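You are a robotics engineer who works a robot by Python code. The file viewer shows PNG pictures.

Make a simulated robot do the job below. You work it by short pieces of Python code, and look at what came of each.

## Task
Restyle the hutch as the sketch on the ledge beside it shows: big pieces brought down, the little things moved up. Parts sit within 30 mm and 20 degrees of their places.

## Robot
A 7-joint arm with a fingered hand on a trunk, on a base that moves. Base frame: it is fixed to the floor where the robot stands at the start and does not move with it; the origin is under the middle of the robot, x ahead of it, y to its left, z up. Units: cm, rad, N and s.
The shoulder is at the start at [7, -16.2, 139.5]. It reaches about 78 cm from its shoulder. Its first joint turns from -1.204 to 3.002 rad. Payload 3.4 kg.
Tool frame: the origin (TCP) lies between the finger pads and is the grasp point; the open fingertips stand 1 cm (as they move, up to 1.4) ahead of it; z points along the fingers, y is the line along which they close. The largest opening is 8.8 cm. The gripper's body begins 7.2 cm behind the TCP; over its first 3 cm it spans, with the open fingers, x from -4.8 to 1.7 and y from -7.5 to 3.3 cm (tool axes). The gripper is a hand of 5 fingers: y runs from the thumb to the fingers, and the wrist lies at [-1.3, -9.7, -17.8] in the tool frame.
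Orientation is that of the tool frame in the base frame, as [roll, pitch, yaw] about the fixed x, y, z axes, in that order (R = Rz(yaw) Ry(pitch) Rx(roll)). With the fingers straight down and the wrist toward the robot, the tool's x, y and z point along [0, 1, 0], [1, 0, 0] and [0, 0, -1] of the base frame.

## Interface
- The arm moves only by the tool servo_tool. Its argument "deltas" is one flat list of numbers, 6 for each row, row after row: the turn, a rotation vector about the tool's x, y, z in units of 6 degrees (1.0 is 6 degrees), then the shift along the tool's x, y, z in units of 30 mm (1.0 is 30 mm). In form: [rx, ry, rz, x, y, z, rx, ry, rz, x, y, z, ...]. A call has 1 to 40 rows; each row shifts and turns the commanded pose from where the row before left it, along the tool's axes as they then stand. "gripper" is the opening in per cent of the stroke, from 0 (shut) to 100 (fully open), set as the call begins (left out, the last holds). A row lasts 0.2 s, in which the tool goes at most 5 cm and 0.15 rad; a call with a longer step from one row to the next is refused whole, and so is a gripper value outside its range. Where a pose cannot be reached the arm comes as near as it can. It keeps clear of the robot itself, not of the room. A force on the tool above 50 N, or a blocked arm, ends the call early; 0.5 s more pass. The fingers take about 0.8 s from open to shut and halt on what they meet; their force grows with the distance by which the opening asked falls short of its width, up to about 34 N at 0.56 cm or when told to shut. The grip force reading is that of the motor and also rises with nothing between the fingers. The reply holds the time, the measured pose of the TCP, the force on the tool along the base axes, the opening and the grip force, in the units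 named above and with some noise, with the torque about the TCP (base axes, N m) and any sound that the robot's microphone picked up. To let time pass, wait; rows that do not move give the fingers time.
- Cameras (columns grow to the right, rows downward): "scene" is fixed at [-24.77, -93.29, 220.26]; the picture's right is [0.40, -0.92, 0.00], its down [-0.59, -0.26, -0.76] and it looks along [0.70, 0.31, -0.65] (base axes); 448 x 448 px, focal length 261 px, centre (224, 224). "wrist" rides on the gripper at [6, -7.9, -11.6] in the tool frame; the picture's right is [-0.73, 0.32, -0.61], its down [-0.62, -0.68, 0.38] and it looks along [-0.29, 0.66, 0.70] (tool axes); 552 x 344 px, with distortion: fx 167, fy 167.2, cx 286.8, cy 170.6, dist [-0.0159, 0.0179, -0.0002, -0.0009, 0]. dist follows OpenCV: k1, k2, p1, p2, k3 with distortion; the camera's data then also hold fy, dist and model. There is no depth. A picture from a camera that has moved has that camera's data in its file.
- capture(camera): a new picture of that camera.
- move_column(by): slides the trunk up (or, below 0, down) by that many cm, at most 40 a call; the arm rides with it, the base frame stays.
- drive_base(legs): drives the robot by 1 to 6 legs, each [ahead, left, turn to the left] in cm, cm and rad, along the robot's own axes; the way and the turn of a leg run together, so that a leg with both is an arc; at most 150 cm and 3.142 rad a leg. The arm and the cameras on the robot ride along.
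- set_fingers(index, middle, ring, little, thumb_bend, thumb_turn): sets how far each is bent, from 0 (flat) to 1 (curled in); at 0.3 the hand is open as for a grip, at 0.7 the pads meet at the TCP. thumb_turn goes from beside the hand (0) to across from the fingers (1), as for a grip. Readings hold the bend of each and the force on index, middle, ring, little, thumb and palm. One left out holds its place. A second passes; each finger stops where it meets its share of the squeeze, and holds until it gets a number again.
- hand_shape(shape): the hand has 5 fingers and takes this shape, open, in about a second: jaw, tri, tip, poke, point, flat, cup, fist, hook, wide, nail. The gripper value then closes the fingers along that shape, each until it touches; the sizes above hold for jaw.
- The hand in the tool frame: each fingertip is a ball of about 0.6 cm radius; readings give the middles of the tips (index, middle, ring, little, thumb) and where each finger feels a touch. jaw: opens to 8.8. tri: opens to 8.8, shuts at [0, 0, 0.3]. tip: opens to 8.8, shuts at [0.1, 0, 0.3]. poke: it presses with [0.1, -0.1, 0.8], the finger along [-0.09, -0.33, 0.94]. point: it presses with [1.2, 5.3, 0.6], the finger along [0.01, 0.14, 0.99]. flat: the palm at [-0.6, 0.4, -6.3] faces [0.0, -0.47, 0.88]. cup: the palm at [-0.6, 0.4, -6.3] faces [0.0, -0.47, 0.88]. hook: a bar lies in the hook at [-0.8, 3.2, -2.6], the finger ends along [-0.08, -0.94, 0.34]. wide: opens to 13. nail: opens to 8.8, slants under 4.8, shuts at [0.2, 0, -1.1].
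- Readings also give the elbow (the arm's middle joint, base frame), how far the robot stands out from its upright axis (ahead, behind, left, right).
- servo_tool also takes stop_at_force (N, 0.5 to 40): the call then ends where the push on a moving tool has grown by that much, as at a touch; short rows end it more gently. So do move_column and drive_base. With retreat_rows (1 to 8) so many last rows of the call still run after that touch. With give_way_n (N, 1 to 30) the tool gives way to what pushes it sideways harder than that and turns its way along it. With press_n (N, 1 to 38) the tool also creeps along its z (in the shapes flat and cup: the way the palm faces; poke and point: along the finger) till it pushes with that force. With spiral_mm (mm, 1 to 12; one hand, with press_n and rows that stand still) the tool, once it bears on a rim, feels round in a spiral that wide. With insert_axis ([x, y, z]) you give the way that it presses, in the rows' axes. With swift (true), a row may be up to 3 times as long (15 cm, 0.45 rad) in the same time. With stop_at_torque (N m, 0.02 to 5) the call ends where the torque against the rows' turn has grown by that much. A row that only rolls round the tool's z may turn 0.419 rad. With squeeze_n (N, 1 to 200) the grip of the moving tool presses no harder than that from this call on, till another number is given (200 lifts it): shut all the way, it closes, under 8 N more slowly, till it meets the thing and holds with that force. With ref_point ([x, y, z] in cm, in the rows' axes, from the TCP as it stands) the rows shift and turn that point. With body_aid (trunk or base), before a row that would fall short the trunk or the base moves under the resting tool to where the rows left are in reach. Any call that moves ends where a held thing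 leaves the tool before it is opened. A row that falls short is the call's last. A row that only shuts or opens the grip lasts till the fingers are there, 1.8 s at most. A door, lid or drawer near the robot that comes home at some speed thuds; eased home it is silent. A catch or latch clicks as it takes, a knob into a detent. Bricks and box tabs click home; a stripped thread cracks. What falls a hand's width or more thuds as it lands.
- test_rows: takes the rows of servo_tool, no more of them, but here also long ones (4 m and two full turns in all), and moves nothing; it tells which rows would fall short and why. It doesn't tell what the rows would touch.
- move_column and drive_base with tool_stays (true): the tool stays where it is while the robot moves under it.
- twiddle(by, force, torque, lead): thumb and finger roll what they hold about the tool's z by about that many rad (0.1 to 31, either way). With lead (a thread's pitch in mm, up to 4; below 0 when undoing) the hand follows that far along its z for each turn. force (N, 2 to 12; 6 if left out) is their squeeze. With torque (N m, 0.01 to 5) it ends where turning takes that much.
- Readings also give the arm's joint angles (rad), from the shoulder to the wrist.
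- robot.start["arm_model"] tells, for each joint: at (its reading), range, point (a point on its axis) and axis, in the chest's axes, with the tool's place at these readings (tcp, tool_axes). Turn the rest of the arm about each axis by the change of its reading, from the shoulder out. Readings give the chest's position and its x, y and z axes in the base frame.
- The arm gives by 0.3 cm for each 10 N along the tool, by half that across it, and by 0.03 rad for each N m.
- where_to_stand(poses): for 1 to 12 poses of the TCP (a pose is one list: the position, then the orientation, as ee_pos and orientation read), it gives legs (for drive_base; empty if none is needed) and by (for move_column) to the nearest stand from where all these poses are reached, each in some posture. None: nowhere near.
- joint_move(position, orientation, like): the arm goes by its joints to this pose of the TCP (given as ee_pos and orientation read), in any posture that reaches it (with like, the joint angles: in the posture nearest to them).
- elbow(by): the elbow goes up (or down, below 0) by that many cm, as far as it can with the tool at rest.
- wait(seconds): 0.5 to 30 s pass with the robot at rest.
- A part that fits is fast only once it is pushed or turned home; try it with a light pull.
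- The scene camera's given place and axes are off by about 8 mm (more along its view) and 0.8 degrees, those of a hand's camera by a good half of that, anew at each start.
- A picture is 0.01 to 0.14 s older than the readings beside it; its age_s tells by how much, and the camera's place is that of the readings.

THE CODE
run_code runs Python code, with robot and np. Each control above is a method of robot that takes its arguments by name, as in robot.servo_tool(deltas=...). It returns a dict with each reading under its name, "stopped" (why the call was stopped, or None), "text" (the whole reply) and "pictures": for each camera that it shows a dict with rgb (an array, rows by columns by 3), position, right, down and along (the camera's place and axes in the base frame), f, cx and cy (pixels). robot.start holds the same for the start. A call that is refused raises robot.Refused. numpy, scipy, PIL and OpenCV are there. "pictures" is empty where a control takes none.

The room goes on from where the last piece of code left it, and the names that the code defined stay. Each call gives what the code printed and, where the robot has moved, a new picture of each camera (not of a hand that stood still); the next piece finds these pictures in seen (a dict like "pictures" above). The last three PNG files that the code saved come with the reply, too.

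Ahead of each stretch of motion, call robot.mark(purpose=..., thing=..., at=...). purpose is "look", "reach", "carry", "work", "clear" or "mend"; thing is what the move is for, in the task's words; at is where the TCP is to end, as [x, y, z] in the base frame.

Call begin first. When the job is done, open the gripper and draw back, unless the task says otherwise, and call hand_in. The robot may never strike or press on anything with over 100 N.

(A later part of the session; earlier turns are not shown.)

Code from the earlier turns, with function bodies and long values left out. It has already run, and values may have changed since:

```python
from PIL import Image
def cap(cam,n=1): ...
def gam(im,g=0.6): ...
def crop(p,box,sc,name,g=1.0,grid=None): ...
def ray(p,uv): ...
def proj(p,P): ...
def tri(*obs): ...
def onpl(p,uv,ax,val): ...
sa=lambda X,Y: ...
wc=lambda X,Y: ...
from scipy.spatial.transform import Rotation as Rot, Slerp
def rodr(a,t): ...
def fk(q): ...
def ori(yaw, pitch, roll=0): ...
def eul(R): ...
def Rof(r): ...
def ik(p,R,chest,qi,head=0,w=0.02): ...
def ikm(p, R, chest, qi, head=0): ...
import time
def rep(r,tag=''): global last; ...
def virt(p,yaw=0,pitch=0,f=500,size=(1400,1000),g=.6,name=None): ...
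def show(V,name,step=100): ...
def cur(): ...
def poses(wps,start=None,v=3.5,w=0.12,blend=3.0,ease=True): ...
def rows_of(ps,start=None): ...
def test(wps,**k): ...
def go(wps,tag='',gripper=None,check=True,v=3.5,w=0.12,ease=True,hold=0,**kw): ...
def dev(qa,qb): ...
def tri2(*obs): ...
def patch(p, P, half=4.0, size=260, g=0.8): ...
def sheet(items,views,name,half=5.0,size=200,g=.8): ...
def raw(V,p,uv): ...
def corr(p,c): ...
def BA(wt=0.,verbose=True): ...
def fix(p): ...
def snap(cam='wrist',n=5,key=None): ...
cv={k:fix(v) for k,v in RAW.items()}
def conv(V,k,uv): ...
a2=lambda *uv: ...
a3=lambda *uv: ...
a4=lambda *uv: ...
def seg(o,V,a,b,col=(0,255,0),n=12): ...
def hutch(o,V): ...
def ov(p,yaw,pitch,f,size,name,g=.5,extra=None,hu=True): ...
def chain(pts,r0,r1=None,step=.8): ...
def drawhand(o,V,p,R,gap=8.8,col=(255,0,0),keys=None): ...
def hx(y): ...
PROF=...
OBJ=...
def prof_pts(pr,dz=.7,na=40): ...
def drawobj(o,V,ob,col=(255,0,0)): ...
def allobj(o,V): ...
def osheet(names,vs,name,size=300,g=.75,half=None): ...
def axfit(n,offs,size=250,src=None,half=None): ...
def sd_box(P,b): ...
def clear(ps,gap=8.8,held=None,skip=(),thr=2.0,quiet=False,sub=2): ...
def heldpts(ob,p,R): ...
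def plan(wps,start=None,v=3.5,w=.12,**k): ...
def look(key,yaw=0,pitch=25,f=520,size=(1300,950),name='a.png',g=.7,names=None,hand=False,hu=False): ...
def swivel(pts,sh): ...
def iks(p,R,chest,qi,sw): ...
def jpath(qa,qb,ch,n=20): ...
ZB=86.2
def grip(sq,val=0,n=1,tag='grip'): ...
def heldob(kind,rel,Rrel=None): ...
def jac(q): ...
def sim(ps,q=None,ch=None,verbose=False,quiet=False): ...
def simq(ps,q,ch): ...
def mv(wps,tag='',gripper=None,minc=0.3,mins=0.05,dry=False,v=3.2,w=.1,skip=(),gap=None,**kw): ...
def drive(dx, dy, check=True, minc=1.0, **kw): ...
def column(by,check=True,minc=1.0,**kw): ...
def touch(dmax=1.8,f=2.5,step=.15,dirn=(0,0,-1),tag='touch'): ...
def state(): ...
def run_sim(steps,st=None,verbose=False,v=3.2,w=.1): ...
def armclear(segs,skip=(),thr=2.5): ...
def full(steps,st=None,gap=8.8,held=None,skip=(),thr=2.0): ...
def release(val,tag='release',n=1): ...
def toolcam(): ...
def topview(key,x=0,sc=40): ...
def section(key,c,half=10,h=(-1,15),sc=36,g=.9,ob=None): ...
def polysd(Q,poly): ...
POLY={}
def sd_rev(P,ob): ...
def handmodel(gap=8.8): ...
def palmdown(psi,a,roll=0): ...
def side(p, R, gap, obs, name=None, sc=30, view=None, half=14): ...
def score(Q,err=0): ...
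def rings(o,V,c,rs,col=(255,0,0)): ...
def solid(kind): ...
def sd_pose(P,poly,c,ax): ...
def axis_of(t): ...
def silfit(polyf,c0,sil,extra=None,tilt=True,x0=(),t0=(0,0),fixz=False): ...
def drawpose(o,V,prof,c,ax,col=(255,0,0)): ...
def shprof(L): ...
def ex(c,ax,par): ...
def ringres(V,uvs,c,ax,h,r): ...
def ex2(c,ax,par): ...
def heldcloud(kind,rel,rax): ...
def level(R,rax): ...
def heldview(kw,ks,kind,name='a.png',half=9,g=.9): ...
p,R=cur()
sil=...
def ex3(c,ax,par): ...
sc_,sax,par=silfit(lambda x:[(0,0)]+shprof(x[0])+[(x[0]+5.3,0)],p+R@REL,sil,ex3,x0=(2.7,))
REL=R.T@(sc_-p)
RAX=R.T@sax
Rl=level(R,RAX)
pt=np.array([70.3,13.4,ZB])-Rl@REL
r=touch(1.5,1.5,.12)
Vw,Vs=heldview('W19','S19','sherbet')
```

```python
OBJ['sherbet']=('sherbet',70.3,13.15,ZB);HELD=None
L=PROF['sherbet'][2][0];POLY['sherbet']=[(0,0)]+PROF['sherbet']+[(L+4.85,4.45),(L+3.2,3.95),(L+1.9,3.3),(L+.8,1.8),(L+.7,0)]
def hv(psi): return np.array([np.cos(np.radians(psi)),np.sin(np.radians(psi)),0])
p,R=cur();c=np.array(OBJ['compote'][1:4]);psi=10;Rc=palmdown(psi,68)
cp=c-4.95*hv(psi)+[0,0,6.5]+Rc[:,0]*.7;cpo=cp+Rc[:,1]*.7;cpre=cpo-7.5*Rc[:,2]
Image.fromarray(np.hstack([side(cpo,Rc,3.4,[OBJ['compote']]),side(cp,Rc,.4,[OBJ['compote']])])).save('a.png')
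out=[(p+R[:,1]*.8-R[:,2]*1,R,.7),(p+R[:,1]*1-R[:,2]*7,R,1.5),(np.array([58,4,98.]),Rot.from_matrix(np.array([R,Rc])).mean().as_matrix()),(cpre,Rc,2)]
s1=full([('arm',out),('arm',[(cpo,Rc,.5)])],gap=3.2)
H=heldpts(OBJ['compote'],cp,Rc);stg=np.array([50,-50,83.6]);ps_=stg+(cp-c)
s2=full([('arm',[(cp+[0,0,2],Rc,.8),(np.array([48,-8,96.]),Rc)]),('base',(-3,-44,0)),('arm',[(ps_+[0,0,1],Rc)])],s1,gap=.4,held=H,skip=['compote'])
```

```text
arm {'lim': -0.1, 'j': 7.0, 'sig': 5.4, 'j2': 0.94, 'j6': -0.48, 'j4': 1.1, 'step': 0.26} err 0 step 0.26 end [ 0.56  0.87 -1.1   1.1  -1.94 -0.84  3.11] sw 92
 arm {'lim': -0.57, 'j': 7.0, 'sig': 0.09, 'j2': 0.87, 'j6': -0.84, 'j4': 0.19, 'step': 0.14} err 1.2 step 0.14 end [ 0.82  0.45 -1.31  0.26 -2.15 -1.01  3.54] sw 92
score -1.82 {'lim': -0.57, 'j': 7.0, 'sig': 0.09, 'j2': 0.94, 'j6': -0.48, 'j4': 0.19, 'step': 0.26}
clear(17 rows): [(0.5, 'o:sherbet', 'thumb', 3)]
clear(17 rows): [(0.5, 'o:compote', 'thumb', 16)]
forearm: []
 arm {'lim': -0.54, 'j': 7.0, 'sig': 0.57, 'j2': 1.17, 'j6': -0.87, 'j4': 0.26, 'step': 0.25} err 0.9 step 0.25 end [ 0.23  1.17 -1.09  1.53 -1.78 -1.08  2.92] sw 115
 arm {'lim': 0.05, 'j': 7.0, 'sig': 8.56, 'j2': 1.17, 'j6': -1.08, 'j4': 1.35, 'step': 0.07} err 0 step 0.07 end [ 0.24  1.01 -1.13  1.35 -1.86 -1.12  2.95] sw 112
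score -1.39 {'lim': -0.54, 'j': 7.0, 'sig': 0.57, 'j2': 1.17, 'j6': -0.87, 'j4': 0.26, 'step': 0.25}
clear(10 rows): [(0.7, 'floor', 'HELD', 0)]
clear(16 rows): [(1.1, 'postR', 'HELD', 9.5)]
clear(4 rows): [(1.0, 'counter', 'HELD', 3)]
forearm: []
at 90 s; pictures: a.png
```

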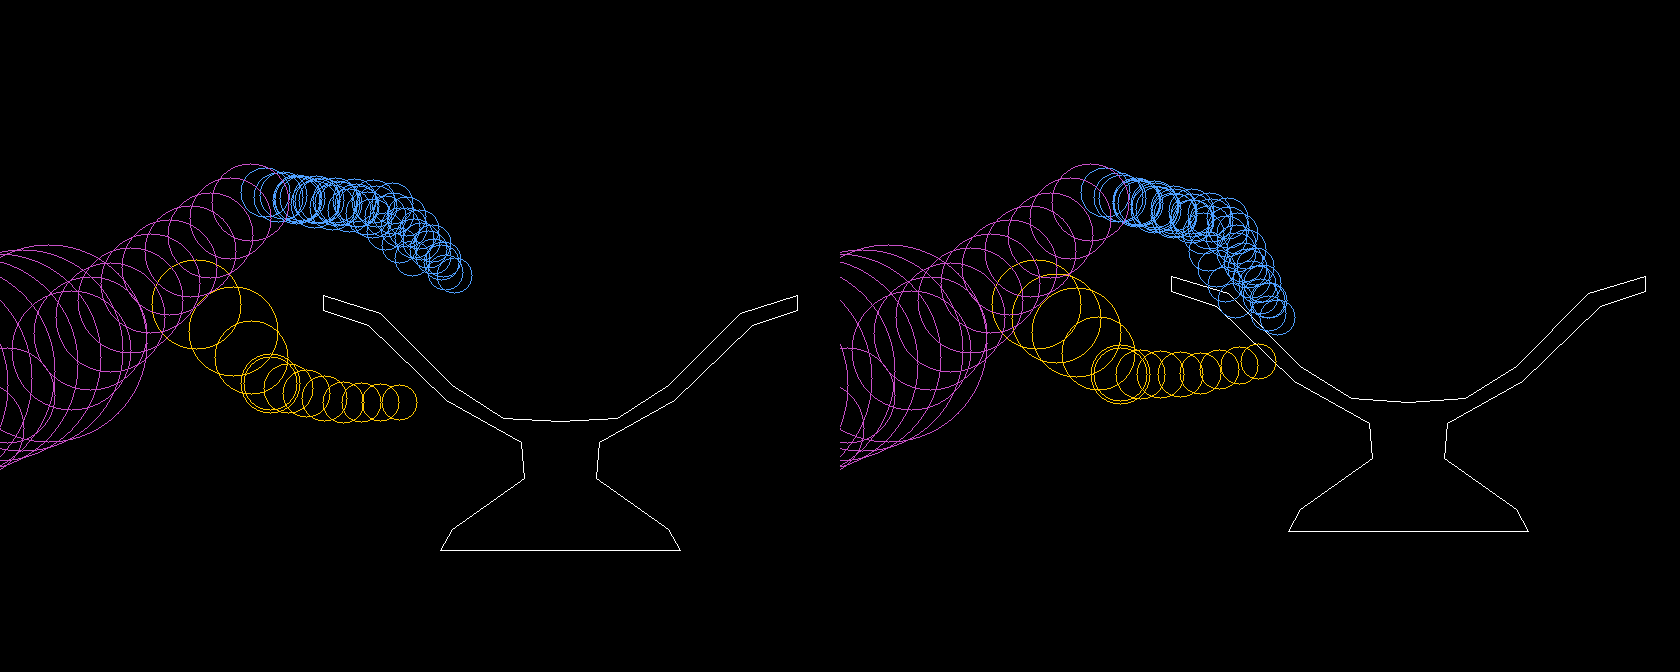

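```python
def opt(build,lo,hi,n=150,cost=None,st=None,seed=0,tmax=45,x0=None,top=3):
    lo=np.array(lo,float);hi=np.array(hi,float);rg=np.random.default_rng(seed);res=[];t0=time.time()
    for i in range(n):
        if time.time()-t0>tmax: break
        if i==0 and x0 is not None: x=np.array(x0,float)
        elif i<n*.45 and time.time()-t0<tmax*.45: x=lo+(hi-lo)*rg.random(len(lo))
        else: x=np.clip(res[rg.integers(min(3,len(res)))][1]+(hi-lo)*rg.normal(0,.12,len(lo)),lo,hi)
        sc,s2=run_sim(build(x),st);val=min(sc[0],.22)-(cost(x,s2) if cost else 0)
        res.append((val,x,sc,s2['q']));res.sort(key=lambda r:-r[0])
    for r in res[:top]: print(round(r[0],3),r[1].round(1),round(r[2][0],2),r[2][1],r[3])
    print(len(res),'tries');return res[0][1]
p,R=cur()
def build(x):
    dz,psi,by,bx=x;Rc=palmdown(psi,66);cp=c-4.95*hv(psi)+[0,0,6.5]+Rc[:,0]*.7;cpo=cp+Rc[:,1]*.7;cpre=cpo-7.5*Rc[:,2];ps_=stg+(cp-c)
    return [('arm',[(p+R[:,1]*.8-R[:,2]*1,R,1),(p+R[:,1]*1-R[:,2]*7,R),(np.array([58,6,98.-dz]),R)]),('base',(0,0,dz)),('arm',[(cpre,Rc),(cpo,Rc)]),('arm',[(cp+[0,0,2],Rc),(np.array([46,-8,96.]),Rc)]),('base',(bx,by,0)),('arm',[(ps_+[0,0,1],Rc)])]
x=opt(build,[-22,0,-52,-4],[-4,35,-40,0],80,cost=lambda x,s:abs(x[0])*.002)
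```

```text
0.096 [ -4.    0.  -41.6  -2.2] 0.1 {'lim': 0.19, 'j': 7.0, 'sig': 5.44, 'j2': 1.29, 'j6': -0.48, 'j4': 0.97, 'step': 0.23} [ 0.15  1.14 -1.04  1.65 -1.57 -1.11  2.64]
0.096 [ -4.    0.  -40.   -2.7] 0.1 {'lim': 0.19, 'j': 7.0, 'sig': 5.44, 'j2': 1.29, 'j6': -0.48, 'j4': 0.97, 'step': 0.23} [ 0.16  1.15 -1.03  1.6  -1.58 -1.09  2.7 ]
0.096 [ -4.    0.  -40.   -2.6] 0.1 {'lim': 0.19, 'j': 7.0, 'sig': 5.44, 'j2': 1.29, 'j6': -0.48, 'j4': 0.97, 'step': 0.23} [ 0.16  1.15 -1.03  1.6  -1.58 -1.09  2.7 ]
80 tries
at 90 s; pictures: none, as the robot has not moved
```

```python
def build(x):
    dz,psi,by,bx,el=x;Rc=palmdown(psi,66);cp=c-4.95*hv(psi)+[0,0,6.5]+Rc[:,0]*.7;cpo=cp+Rc[:,1]*.7;cpre=cpo-7.5*Rc[:,2];ps_=stg+(cp-c)
    return [('arm',[(p+R[:,1]*.8-R[:,2]*1,R,1),(p+R[:,1]*1-R[:,2]*7,R),(np.array([58,8,98.]),R)]),('stay',(0,0,dz)),('elbow',el),('arm',[(cpre,Rc),(cpo,Rc)]),('arm',[(cp+[0,0,2],Rc),(np.array([46,-8,96.]),Rc)]),('base',(bx,by,0)),('arm',[(ps_+[0,0,1],Rc)])]
x=opt(build,[-20,0,-52,-4,-16],[0,35,-40,0,0],120,cost=lambda x,s:abs(x[0])*.002,top=5)
s2=full(build(x),gap=3.2)
```

```text
0.157 [-18.    4.  -45.8  -1.7  -8.8] 0.19 {'lim': 0.31, 'j': 4.0, 'sig': 6.79, 'j2': 1.1, 'j6': -0.03, 'j4': 1.31, 'step': 0.14} [-0.35  0.6   0.26  2.18 -0.3  -0.1   0.95]
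0.157 [-14.3   4.5 -46.7  -1.4 -10.2] 0.19 {'lim': 0.39, 'j': 4.0, 'sig': 6.79, 'j2': 1.09, 'j6': 0.09, 'j4': 1.31, 'step': 0.14} [-0.35  0.49  0.23  2.1  -0.22  0.02  0.78]
0.156 [-13.4   3.9 -48.9  -1.3 -11.1] 0.18 {'lim': 0.39, 'j': 4.0, 'sig': 6.79, 'j2': 1.09, 'j6': 0.1, 'j4': 1.31, 'step': 0.15} [-0.34  0.42  0.19  2.12 -0.17  0.    0.64]
0.156 [-12.8   3.8 -49.2  -1.6 -11.6] 0.18 {'lim': 0.41, 'j': 4.0, 'sig': 6.79, 'j2': 1.09, 'j6': 0.12, 'j4': 1.29, 'step': 0.15} [-0.33  0.4   0.18  2.09 -0.16  0.02  0.61]
0.156 [-16.1   4.9 -44.7  -2.3  -9.6] 0.19 {'lim': 0.35, 'j': 4.0, 'sig': 6.79, 'j2': 1.1, 'j6': 0.04, 'j4': 1.31, 'step': 0.14} [-0.33  0.59  0.26  2.08 -0.2   0.    0.85]
120 tries
 arm {'lim': 0.69, 'j': 4.0, 'sig': 6.79, 'j2': 0.96, 'j6': -0.48, 'j4': 1.31, 'step': 0.13} err 0 step 0.13 end [ 0.82  0.96 -1.32  1.82 -0.41 -0.63  1.6 ] sw 88
 elbow [ 0.78  0.92 -0.66  2.09  0.43 -0.94  0.75] sw 62
 arm {'lim': 0.42, 'j': 4.0, 'sig': 9.5, 'j2': 0.97, 'j6': -0.03, 'j4': 1.42, 'step': 0.14} err 0 step 0.14 end [ 0.49  0.61 -0.22  1.42 -0.27 -0.03  0.92] sw 40
 arm {'lim': 0.31, 'j': 4.0, 'sig': 9.5, 'j2': 0.8, 'j6': -0.03, 'j4': 1.42, 'step': 0.14} err 0 step 0.14 end [-0.43  0.78  0.42  2.21 -0.17 -0.13  1.05] sw 58
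 arm {'lim': 0.31, 'j': 4.0, 'sig': 10.92, 'j2': 0.78, 'j6': -0.1, 'j4': 2.18, 'step': 0.07} err 0 step 0.07 end [-0.35  0.6   0.26  2.18 -0.3  -0.1   0.95] sw 49
score 0.19 {'lim': 0.31, 'j': 4.0, 'sig': 6.79, 'j2': 1.1, 'j6': -0.03, 'j4': 1.31, 'step': 0.14}
clear(8 rows): [(0.6, 'o:sherbet', 'thumb', 2)]
clear(7 rows): []
clear(10 rows): [(0.5, 'o:compote', 'thumb', 9)]
clear(10 rows): [(0.3, 'o:compote', 'thumb', 0)]
clear(17 rows): []
clear(4 rows): []
forearm: [(2.4, 'counter')]
at 90 s; pictures: none, as the robot has not moved
```

```python
psi=5;Rc=palmdown(psi,66);cp=c-4.95*hv(psi)+[0,0,6.5]+Rc[:,0]*.7;cpo=cp+Rc[:,1]*.7;cpre=cpo-7.5*Rc[:,2]
p,R=cur()
mv([(p+R[:,1]*.8-R[:,2]*1,R,.7),(p+R[:,1]*1-R[:,2]*7,R,1.8),(np.array([58,8,98.]),R)])
robot.mark(purpose='reach',thing='compote',at=cp.tolist())
column(-14,tool_stays=True);rep(robot.elbow(by=-10),'elbow')
mv([(cpre,Rc,2.5)],gripper=40)
cv['W20']=snap(key='W20');V=look('W20',-5,5,520,(1300,900),g=.9,hand=True)
```

```text
clear(10 rows): [(0.5, 'o:sherbet', 'thumb', 3)]
  joints 0.24 {'lim': 0.69, 'j': 4.0, 'sig': 6.79, 'j2': 0.96, 'j6': -0.48, 'j4': 1.31, 'step': 0.09} step 0.09
 t 92.8 pos [57.85, 7.92, 97.93] F [0.2, -0.7, -0.1] M [-0.03, 0.02, -0.04] gap 3.09 ff [0.1, 0.0, 0.1, 0.1, 0.1, 0.0] q [0.82, 0.956, -1.316, 1.826, -0.41, -0.634, 1.592] elb [22.28, -14.31, 113.73] base [-0.01, 25.57, -0.009] chz 126.84  
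column t 95.5 pos [57.93, 8.0, 97.85] F [-0.2, -0.7, -0.2] M [-0.03, 0.0, 0.0] gap 3.09 ff [0.0, 0.0, 0.0, 0.0, 0.0, 0.1] q [1.204, 1.082, -1.374, 2.065, 0.126, -0.77, 1.299] elb [22.64, -16.89, 107.52] base [-0.01, 25.57, -0.009] chz 113.09  
elbow t 96.9 pos [57.88, 7.87, 98.02] F [-0.7, 1.1, 0.5] M [0.0, 0.0, 0.02] gap 3.09 ff [0.0, 0.1, 0.0, 0.0, 0.0, 0.0] q [0.653, 0.878, -0.616, 2.066, 0.339, -0.871, 0.726] elb [21.36, -13.74, 97.34] base [-0.01, 25.57, -0.009] chz 112.79  
clear(8 rows): []
  joints 0.19 {'lim': 0.45, 'j': 4.0, 'sig': 10.09, 'j2': 0.91, 'j6': -0.07, 'j4': 1.7, 'step': 0.14} step 0.14
 t 98.9 pos [60.73, -5.11, 96.29] F [-0.4, 0.4, -0.4] M [0.01, -0.02, -0.01] gap 3.46 ff [0.1, 0.1, 0.1, 0.1, 0.0, 0.0] q [0.225, 0.665, -0.077, 1.703, -0.168, -0.073, 0.846] elb [14.85, -9.65, 89.69] base [-0.01, 25.57, -0.009] chz 112.79
at 99 s; pictures: scene, wrist, a.png
```

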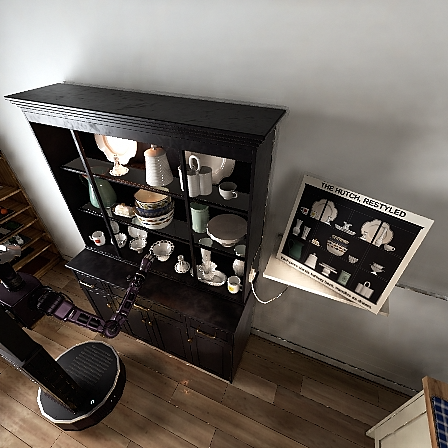

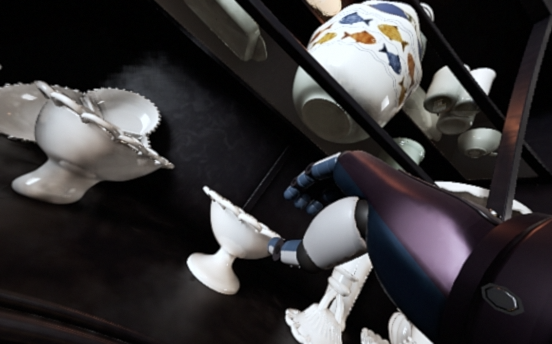

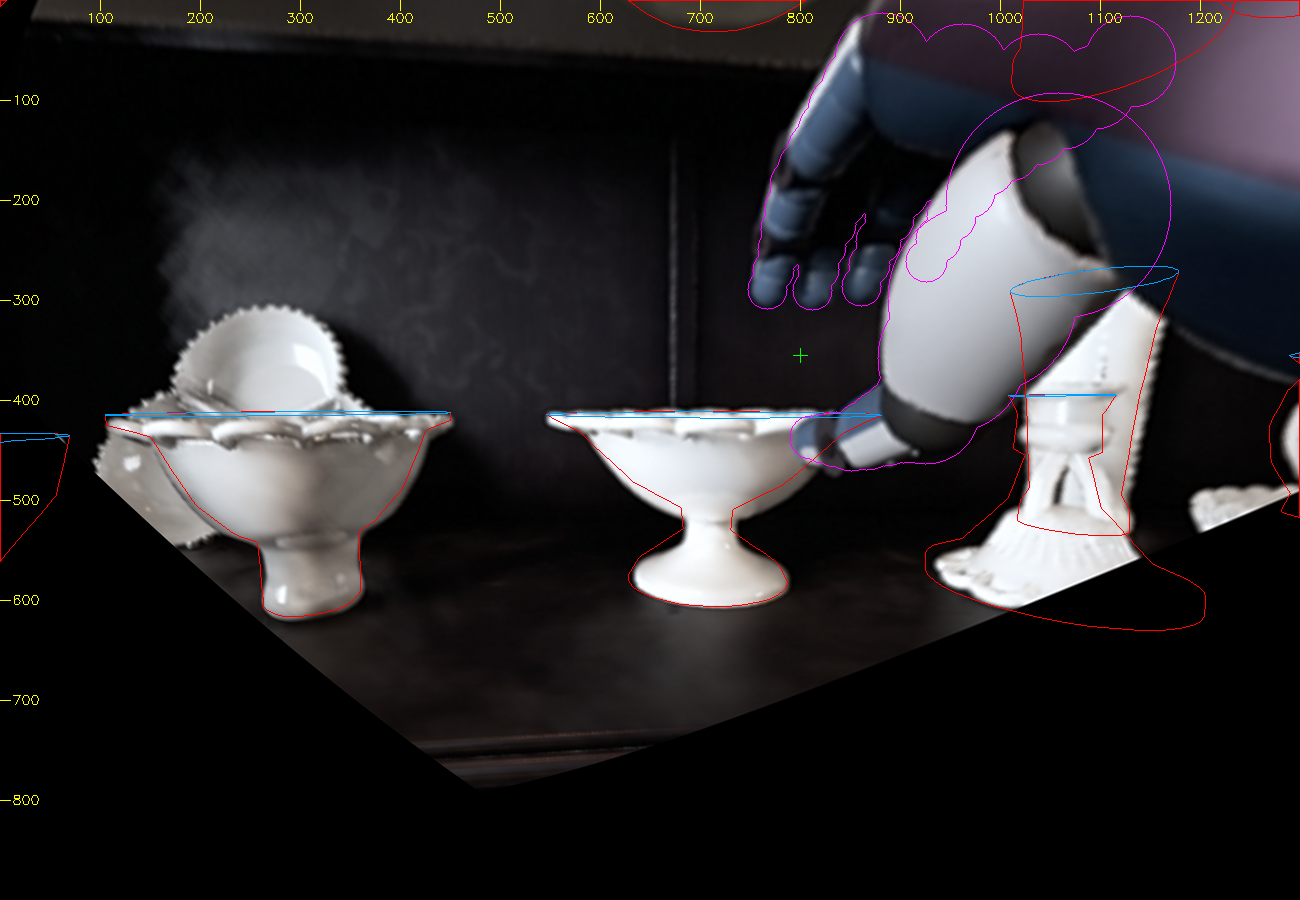

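```python
PROF['compote']=[(0,3.9),(.7,3.5),(2.4,1.2),(3.2,1.3),(3.7,2.8),(5,4.3),(6.5,5.6),(7.6,6.4),(8.3,7.9)]
POLY['compote']=[(0,0)]+PROF['compote'][:-1]+[(7.9,7.9),(8.5,7.9),(7.9,6.05),(6.6,5.15),(5.2,3.9),(4.3,2),(4.2,0)]
Rc=palmdown(psi,63);cp=c-5.35*hv(psi)+[0,0,6.5]+Rc[:,0]*.7;cpo=cp+Rc[:,1]*.4
armclear(run_sim([('arm',[(cpo,Rc)])])[1]['segs'],thr=4)
mv([(cpo-4*Rc[:,2],Rc,.5),(cpo,Rc,.5)],stop_at_force=2.5,minc=.2)
assert not last['stopped']
cv['W21']=snap(key='W21');V=look('W21',-15,5,520,(1300,900),g=.9,names=['compote'])
def closeat(tp,R,sq,n=6):
    p,_=cur();ps=[(p+(tp-p)*min(1,(i+1)/2),R) for i in range(n)]
    r=rep(robot.servo_tool(deltas=rows_of(ps),gripper=0,squeeze_n=sq),'close');print('  ',r['fingertips'],r.get('touch'),r.get('mean force'),r['gripper_force']);return r
closeat(cp,Rc,22)
cv['W22']=snap(key='W22');V=look('W22',-15,5,520,(1300,900),'b.png',g=.9,names=['compote'])
```

```text
forearm: [(3.9, 'counter')]
clear(17 rows): [(0.9, 'o:compote', 'fing', 15.5)]
  joints 0.3 {'lim': 0.81, 'j': 4.0, 'sig': 9.94, 'j2': 0.67, 'j6': 0.03, 'j4': 1.36, 'step': 0.03} step 0.03
 t 102.6 pos [67.19, -4.62, 93.04] F [0.4, 0.5, 0.7] M [0.06, 0.03, 0.04] gap 3.46 ff [0.1, 0.0, 0.0, 0.0, 0.1, 0.1] q [0.464, 0.59, -0.234, 1.36, -0.171, 0.021, 0.81] elb [21.01, -7.45, 90.56] base [-0.01, 25.57, -0.009] chz 112.79  
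close t 104.3 pos [66.92, -4.42, 92.84] F [-0.8, 1.2, 1.4] M [-0.06, 0.05, 0.05] gap 0.0 ff [2.5, 1.8, 1.3, 0.4, 5.4, 0.0] q [0.456, 0.595, -0.236, 1.361, -0.168, 0.033, 0.813] elb [20.9, -7.45, 90.77] base [-0.01, 25.57, -0.009] chz 112.8  
   [[0.48, 0.84, 0.38], [-0.93, 0.68, 0.4], [-2.27, 1.02, 0.08], [-3.56, 1.25, -0.97], [0.02, -0.67, 0.34]] [[0.45, 0.56, -0.09], [-0.87, 0.27, 0.25], [-2.36, 0.56, -0.09], [-3.46, 1.01, -0.68], [-0.12, -0.32, 0.54]] [-0.14, 0.07, 0.73] 22.2
at 104 s; pictures: scene, wrist, a.png, b.png
```

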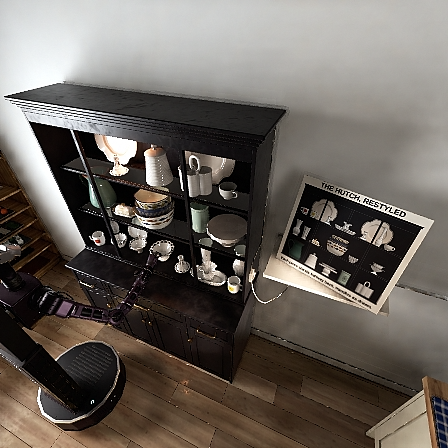

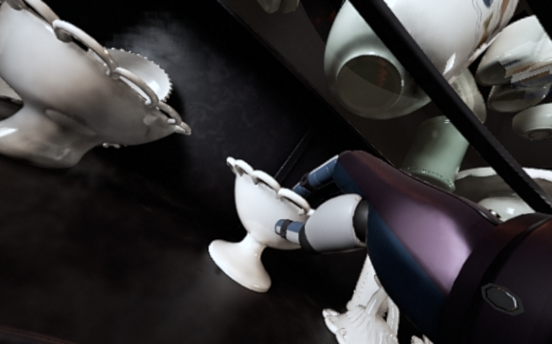

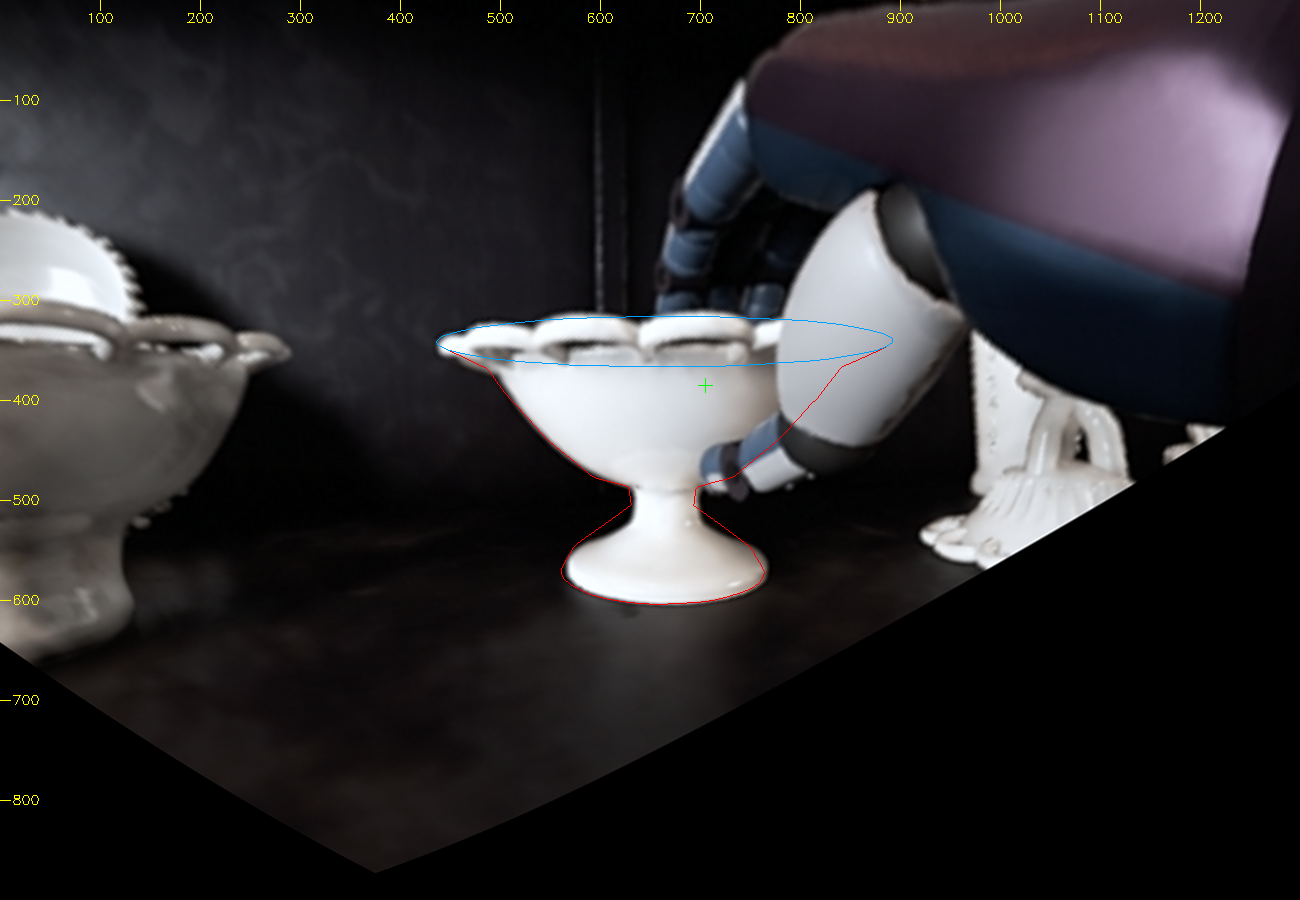

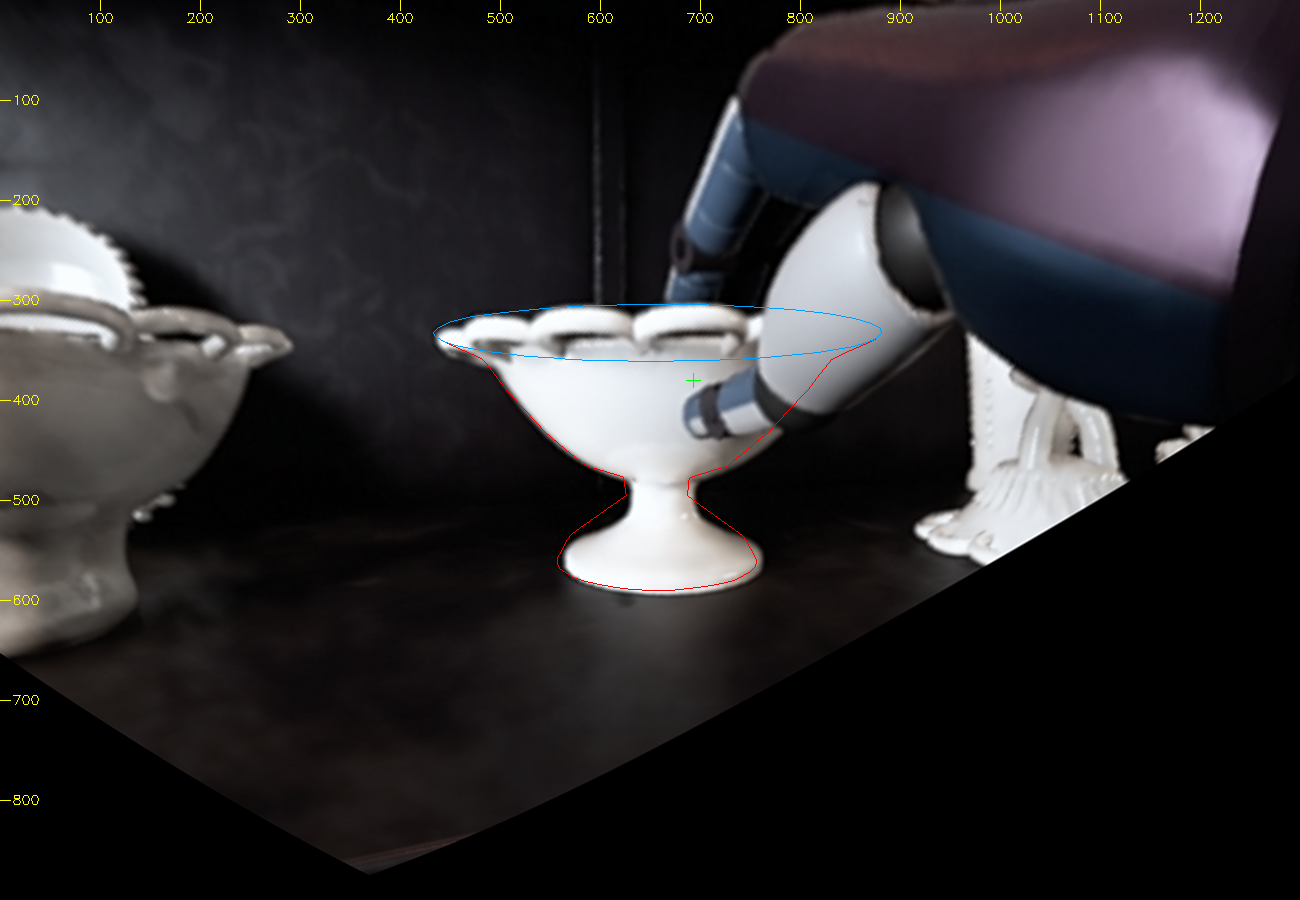

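```python
def take(name):
    global REL,RAX,HELD,HK
    p,R=cur();ob=OBJ.pop(name);HK=ob[0];REL=R.T@(np.array(ob[1:4])-p);RAX=R.T@np.array([0,0,1.]);HELD=heldcloud(HK,REL,RAX)
def shot(k,scene=True):
    cv['W%s'%k]=snap(key='W%s'%k)
    if scene: cv['S%s'%k]=snap('scene',8,'S%s'%k)
def tips(r): print('  ',r['fingertips'],r.get('touch'),'mean',r.get('mean force'),'gf',r['gripper_force'])
take('compote');p,R=cur()
robot.mark(purpose='carry',thing='compote',at=(p+[0,0,2.2]).tolist())
r=go([(p+[-.3,0,2.2],Rc,.6)],hold=3);tips(r)
shot(23);Vw,Vs=heldview('W23','S23','compote',half=10)
```

```text
t 106.8 pos [66.75, -4.61, 94.93] F [-0.1, -0.2, -4.7] M [0.01, 0.23, 0.04] gap 0.0 ff [19.6, 5.0, 4.3, 0.7, 28.9, 0.0] q [0.464, 0.639, -0.257, 1.44, -0.143, -0.051, 0.831] elb [20.65, -8.82, 91.6] base [-0.01, 25.57, -0.009] chz 112.87  
   [[0.97, 0.68, 0.26], [-0.78, 0.46, 0.32], [-2.36, 0.66, -0.03], [-3.51, 1.03, -1.13], [0.25, -0.59, 0.27]] [[1.12, 0.52, 0.14], [-0.8, 0.04, 0.23], [-2.42, 0.48, -0.1], [-3.7, 0.89, -0.56], [0.25, -0.34, 0.55]] mean [-0.09, 0.16, -4.2] gf 22.2
held base [72.14 -5.11 88.27] axis [0. 0. 1.]
at 107 s; pictures: scene, wrist, a.png
```

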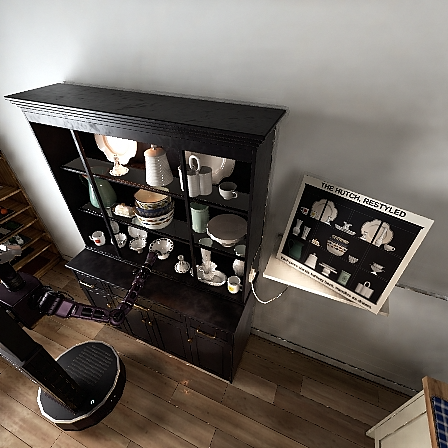

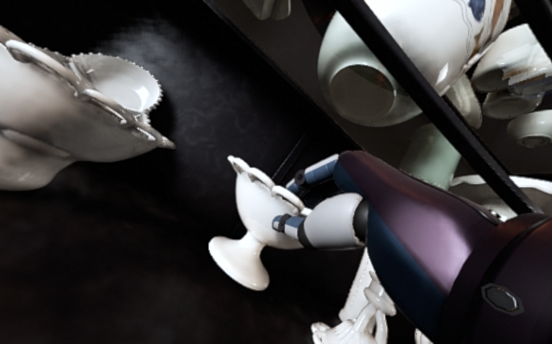

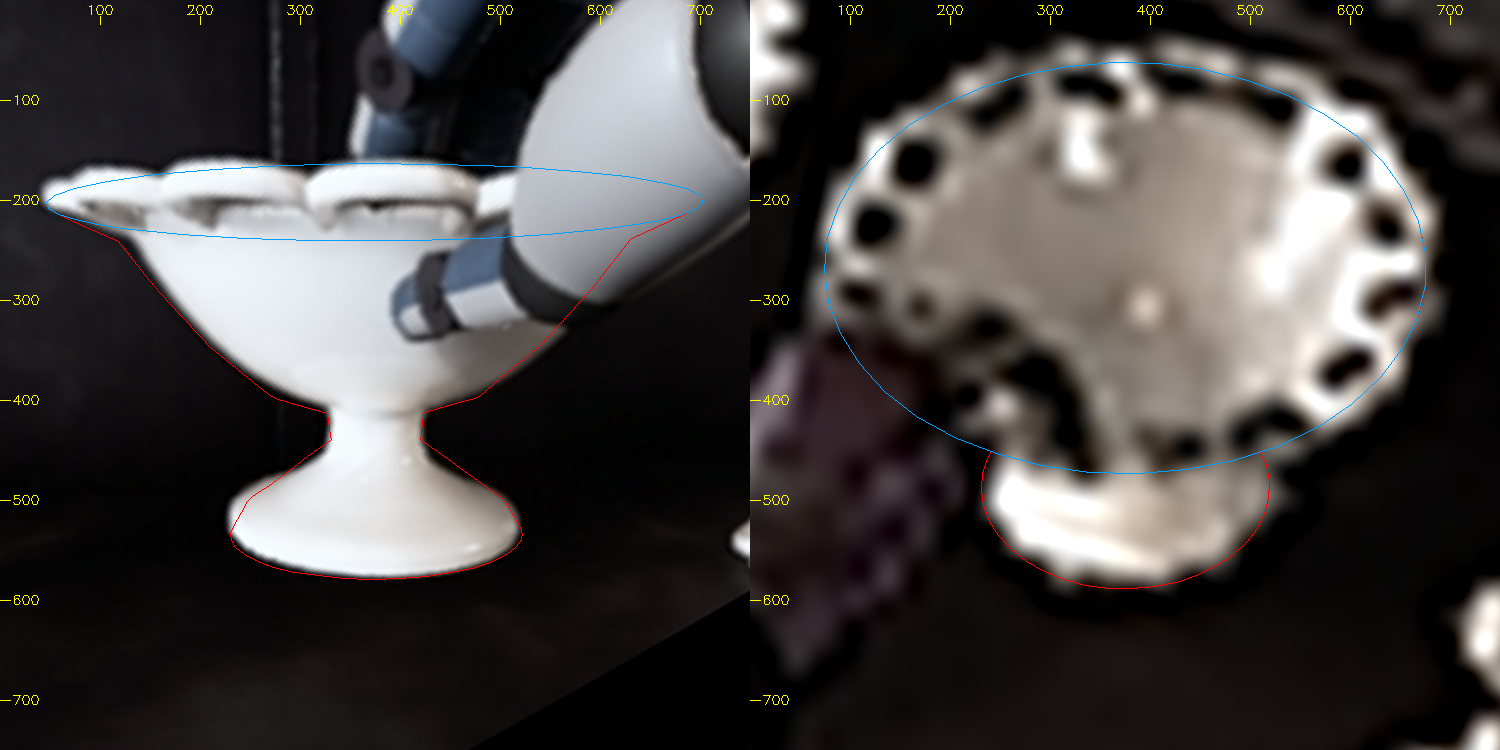

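```python
stg=np.array([50.3,-50,83.6]);pt=stg-Rc@REL
robot.mark(purpose='carry',thing='compote',at=pt.tolist())
mv([(np.array([45.5,-7,95.5]),Rc,2.8)])
drive(-1.5,-43)
mv([(pt+[0,0,1.1],Rc,1.5)])
shot(24);Vw,Vs=heldview('W24','S24','compote',half=10)
V=virt(cv['W24'],-30,-10,420,(1500,1100),name='b.png')
```

```text
clear(10 rows): []
  joints 0.21 {'lim': 0.35, 'j': 4.0, 'sig': 10.38, 'j2': 0.74, 'j6': -0.05, 'j4': 1.44, 'step': 0.12} step 0.12
 t 109.8 pos [45.19, -6.89, 95.5] F [-0.1, 0.2, -3.1] M [0.07, 0.2, 0.03] gap 0.0 ff [19.1, 3.7, 3.6, 1.9, 28.1, 0.1] q [-0.442, 0.696, 0.356, 2.173, -0.084, -0.077, 0.862] elb [-0.79, -10.9, 90.73] base [-0.01, 25.57, -0.009] chz 112.75  
clear(16 rows): []
drive t 112.9 pos [43.99, -48.3, 95.54] F [0.5, -0.5, -3.4] M [0.08, 0.23, 0.0] gap 0.0 ff [18.3, 3.1, 5.4, 1.4, 27.4, 0.0] q [-0.44, 0.695, 0.354, 2.171, -0.086, -0.077, 0.86] elb [-2.05, -52.58, 90.68] base [-1.24, -16.01, -0.004] chz 112.84  
clear(5 rows): [(1.1, 'counter', 'HELD', 4)]
  joints 0.28 {'lim': 0.34, 'j': 4.0, 'sig': 11.89, 'j2': 0.69, 'j6': 0.07, 'j4': 2.0, 'step': 0.05} step 0.05
 t 114.2 pos [44.45, -49.55, 91.1] F [-0.4, -0.2, -4.2] M [0.05, 0.25, 0.01] gap 0.0 ff [16.0, 3.3, 5.1, 0.7, 25.6, 0.1] q [-0.408, 0.651, 0.309, 2.011, -0.108, 0.075, 0.827] elb [-1.8, -51.18, 89.82] base [-1.24, -16.01, -0.004] chz 112.84  
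  off by [-0.42 -0.02 -0.23] 0.1
held base [ 49.88 -50.03  84.46] axis [-0.  0.  1.]
at 114 s; pictures: scene, wrist, a.png, b.png
```

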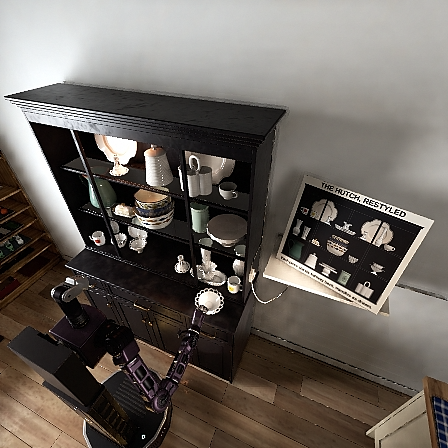

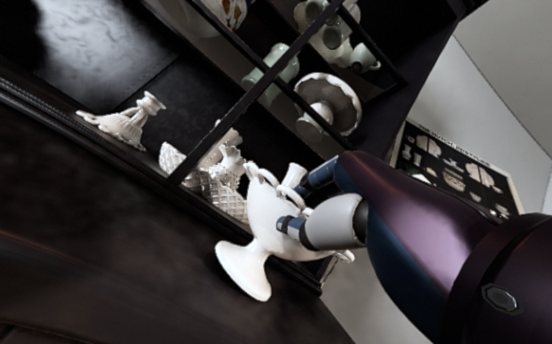

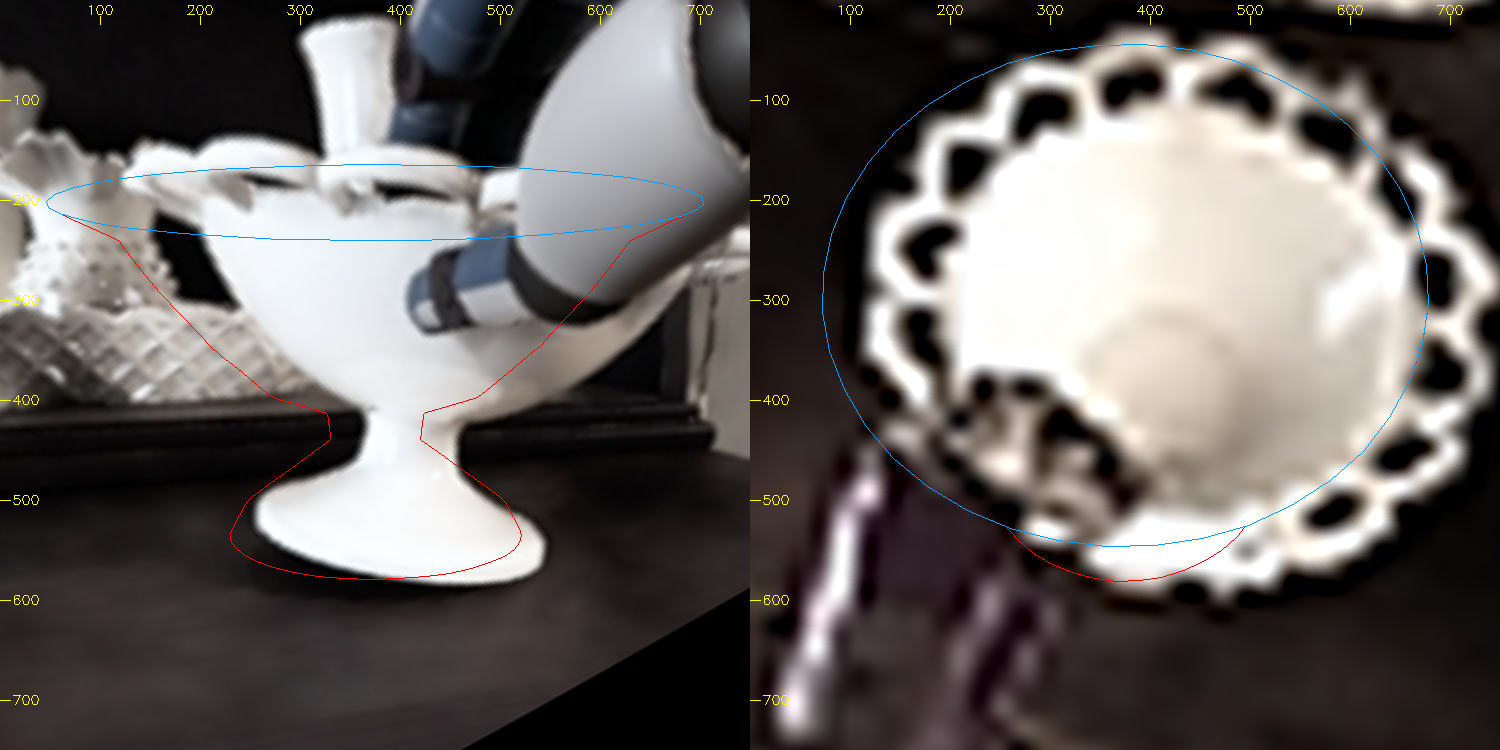

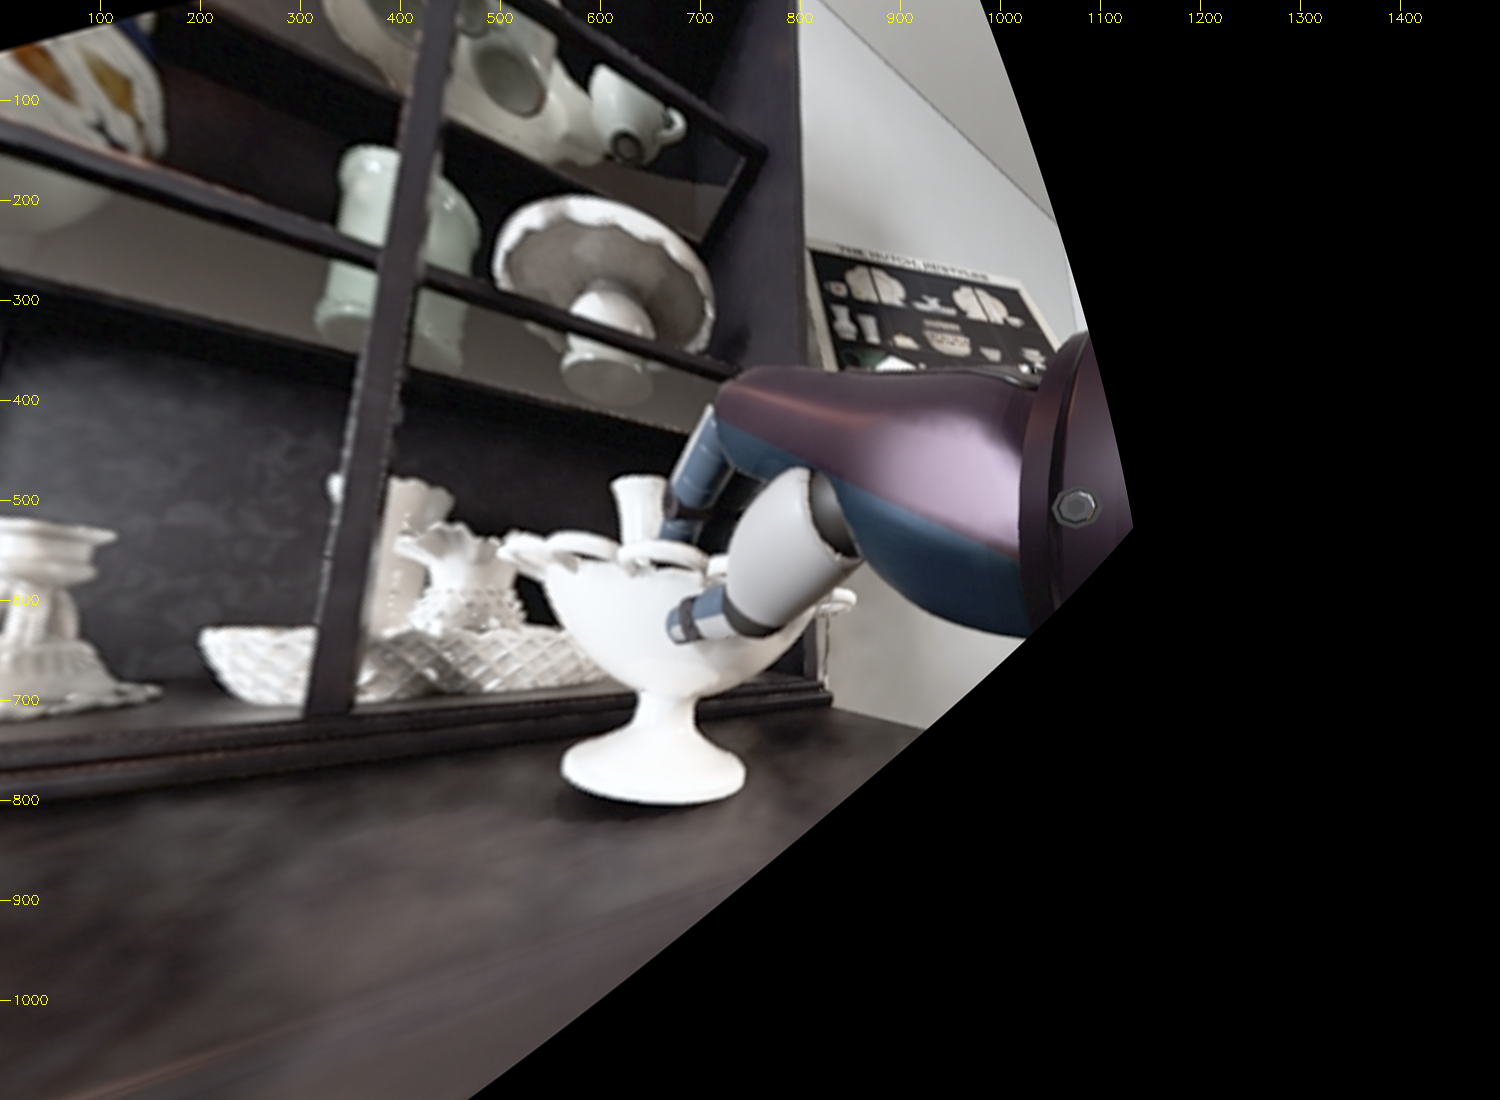

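```python
p,R=cur()
def pinchc(kind,off=-.2,pt=(.2,0,.3)):
    p,R=cur();pr=np.array(PROF[kind])
    def ex(c,ax,par):
        d=p+R@np.array(pt)-c;z=d@ax;r=np.linalg.norm(d-z*ax);return [2*(r-(np.interp(z,pr[:,0],pr[:,1])+off))]
    return ex
def refit(kind,sil,extra=None):
    global REL,RAX,HELD
    p,R=cur();a=R@RAX
    c,ax,_=silfit(lambda x:solid(kind),p+R@REL,sil,extra,t0=(-a[1],a[0]));REL=R.T@(c-p);RAX=R.T@ax;HELD=heldcloud(kind,REL,RAX)
refit('compote',[(Vw,[(130,158),(225,138),(385,146),(205,225),(245,310),(310,375),(255,515),(330,565),(440,583),(545,550),(520,410),(600,365),(670,300),(362,440),(458,445)],1),(Vs,[(118,310),(170,125),(430,35),(600,85),(745,290),(690,470),(480,585)],.5)],pinchc('compote'))
Vw,Vs=heldview('W24','S24','compote',half=10)
```

```text
fit c [ 49.67 -50.65  84.46] axis [-0.02 -0.13  0.99] tilt 7.6 par [] rms 0.19
held base [ 49.67 -50.65  84.46] axis [-0.02 -0.13  0.99]
at 114 s; pictures: a.png
```

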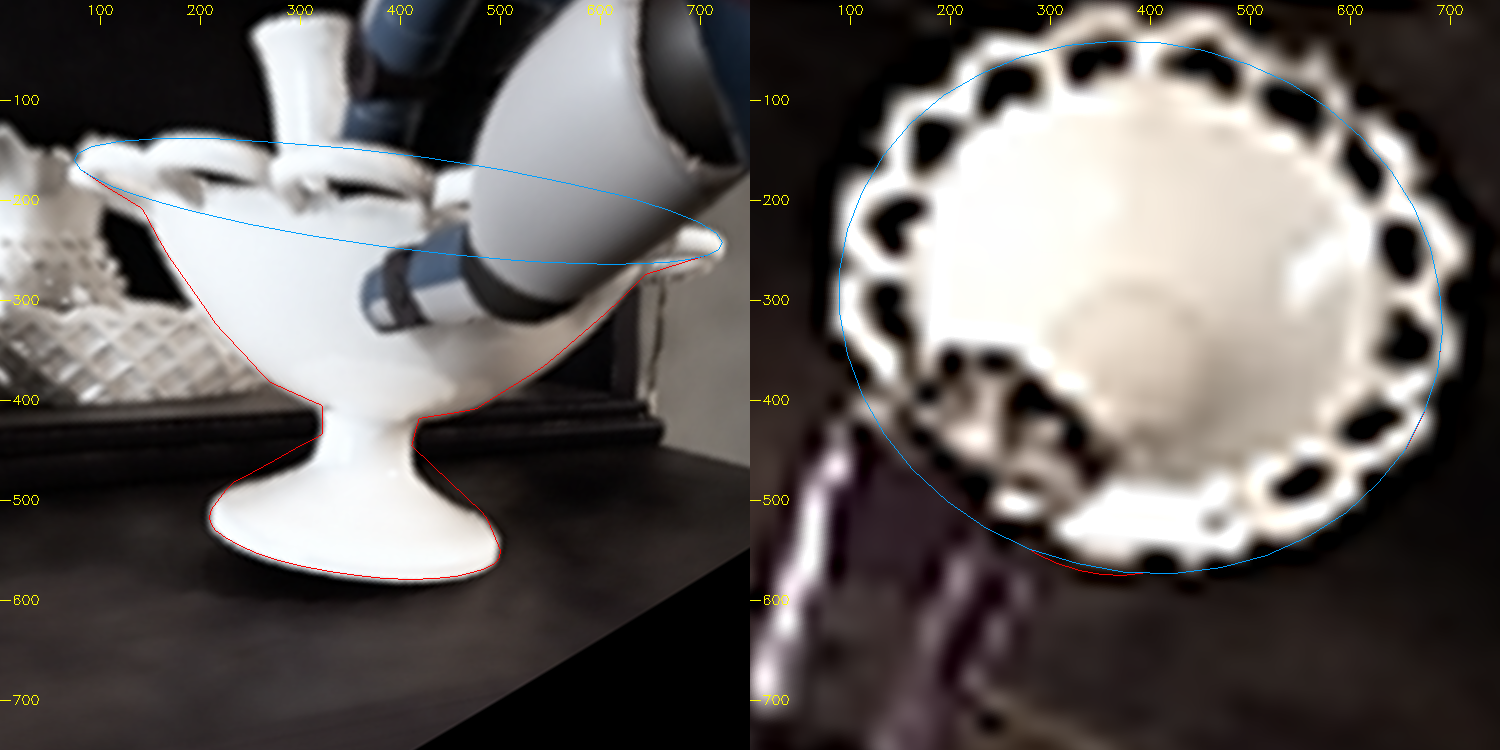

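```python
Rl=level(R,RAX);pt=np.array([50,-50.5,84.3])-Rl@REL
mv([(pt,Rl,1)],w=.05)
r=touch(2.0,3.0,.14);p,R=cur();print('base at',p+R@REL)
shot(25);Vw,Vs=heldview('W25','S25','compote',half=10)
```

```text
clear(5 rows): [(0.4, 'counter', 'HELD', 0)]
  joints 0.31 {'lim': 0.48, 'j': 4.0, 'sig': 11.73, 'j2': 0.67, 'j6': 0.08, 'j4': 2.01, 'step': 0.02} step 0.02
 t 115.7 pos [44.93, -48.53, 91.02] F [-0.8, -1.1, -4.2] M [0.06, 0.24, 0.01] gap 0.0 ff [13.4, 3.1, 4.2, 0.0, 22.8, 0.0] q [-0.394, 0.679, 0.267, 2.042, -0.168, 0.016, 0.763] elb [-1.13, -51.93, 89.99] base [-1.24, -16.01, -0.004] chz 112.84  
touch t 117.4 pos [45.15, -48.4, 90.53] F [0.7, 0.4, -2.8] M [0.05, 0.16, 0.03] gap 0.0 ff [14.0, 3.1, 4.8, 0.1, 22.7, 0.0] q [-0.386, 0.665, 0.258, 2.025, -0.175, 0.031, 0.754] elb [-1.04, -51.59, 89.82] base [-1.24, -16.01, -0.004] chz 112.84 STOP stopped in row 6: the force on the tool changed by as much as was asked; the commanded pose now lies on the row's line, as far along as the tool got
base at [ 50.25 -50.39  84.  ]
held base [ 50.25 -50.39  84.  ] axis [-0.  0.  1.]
at 117 s; pictures: scene, wrist, a.png
```

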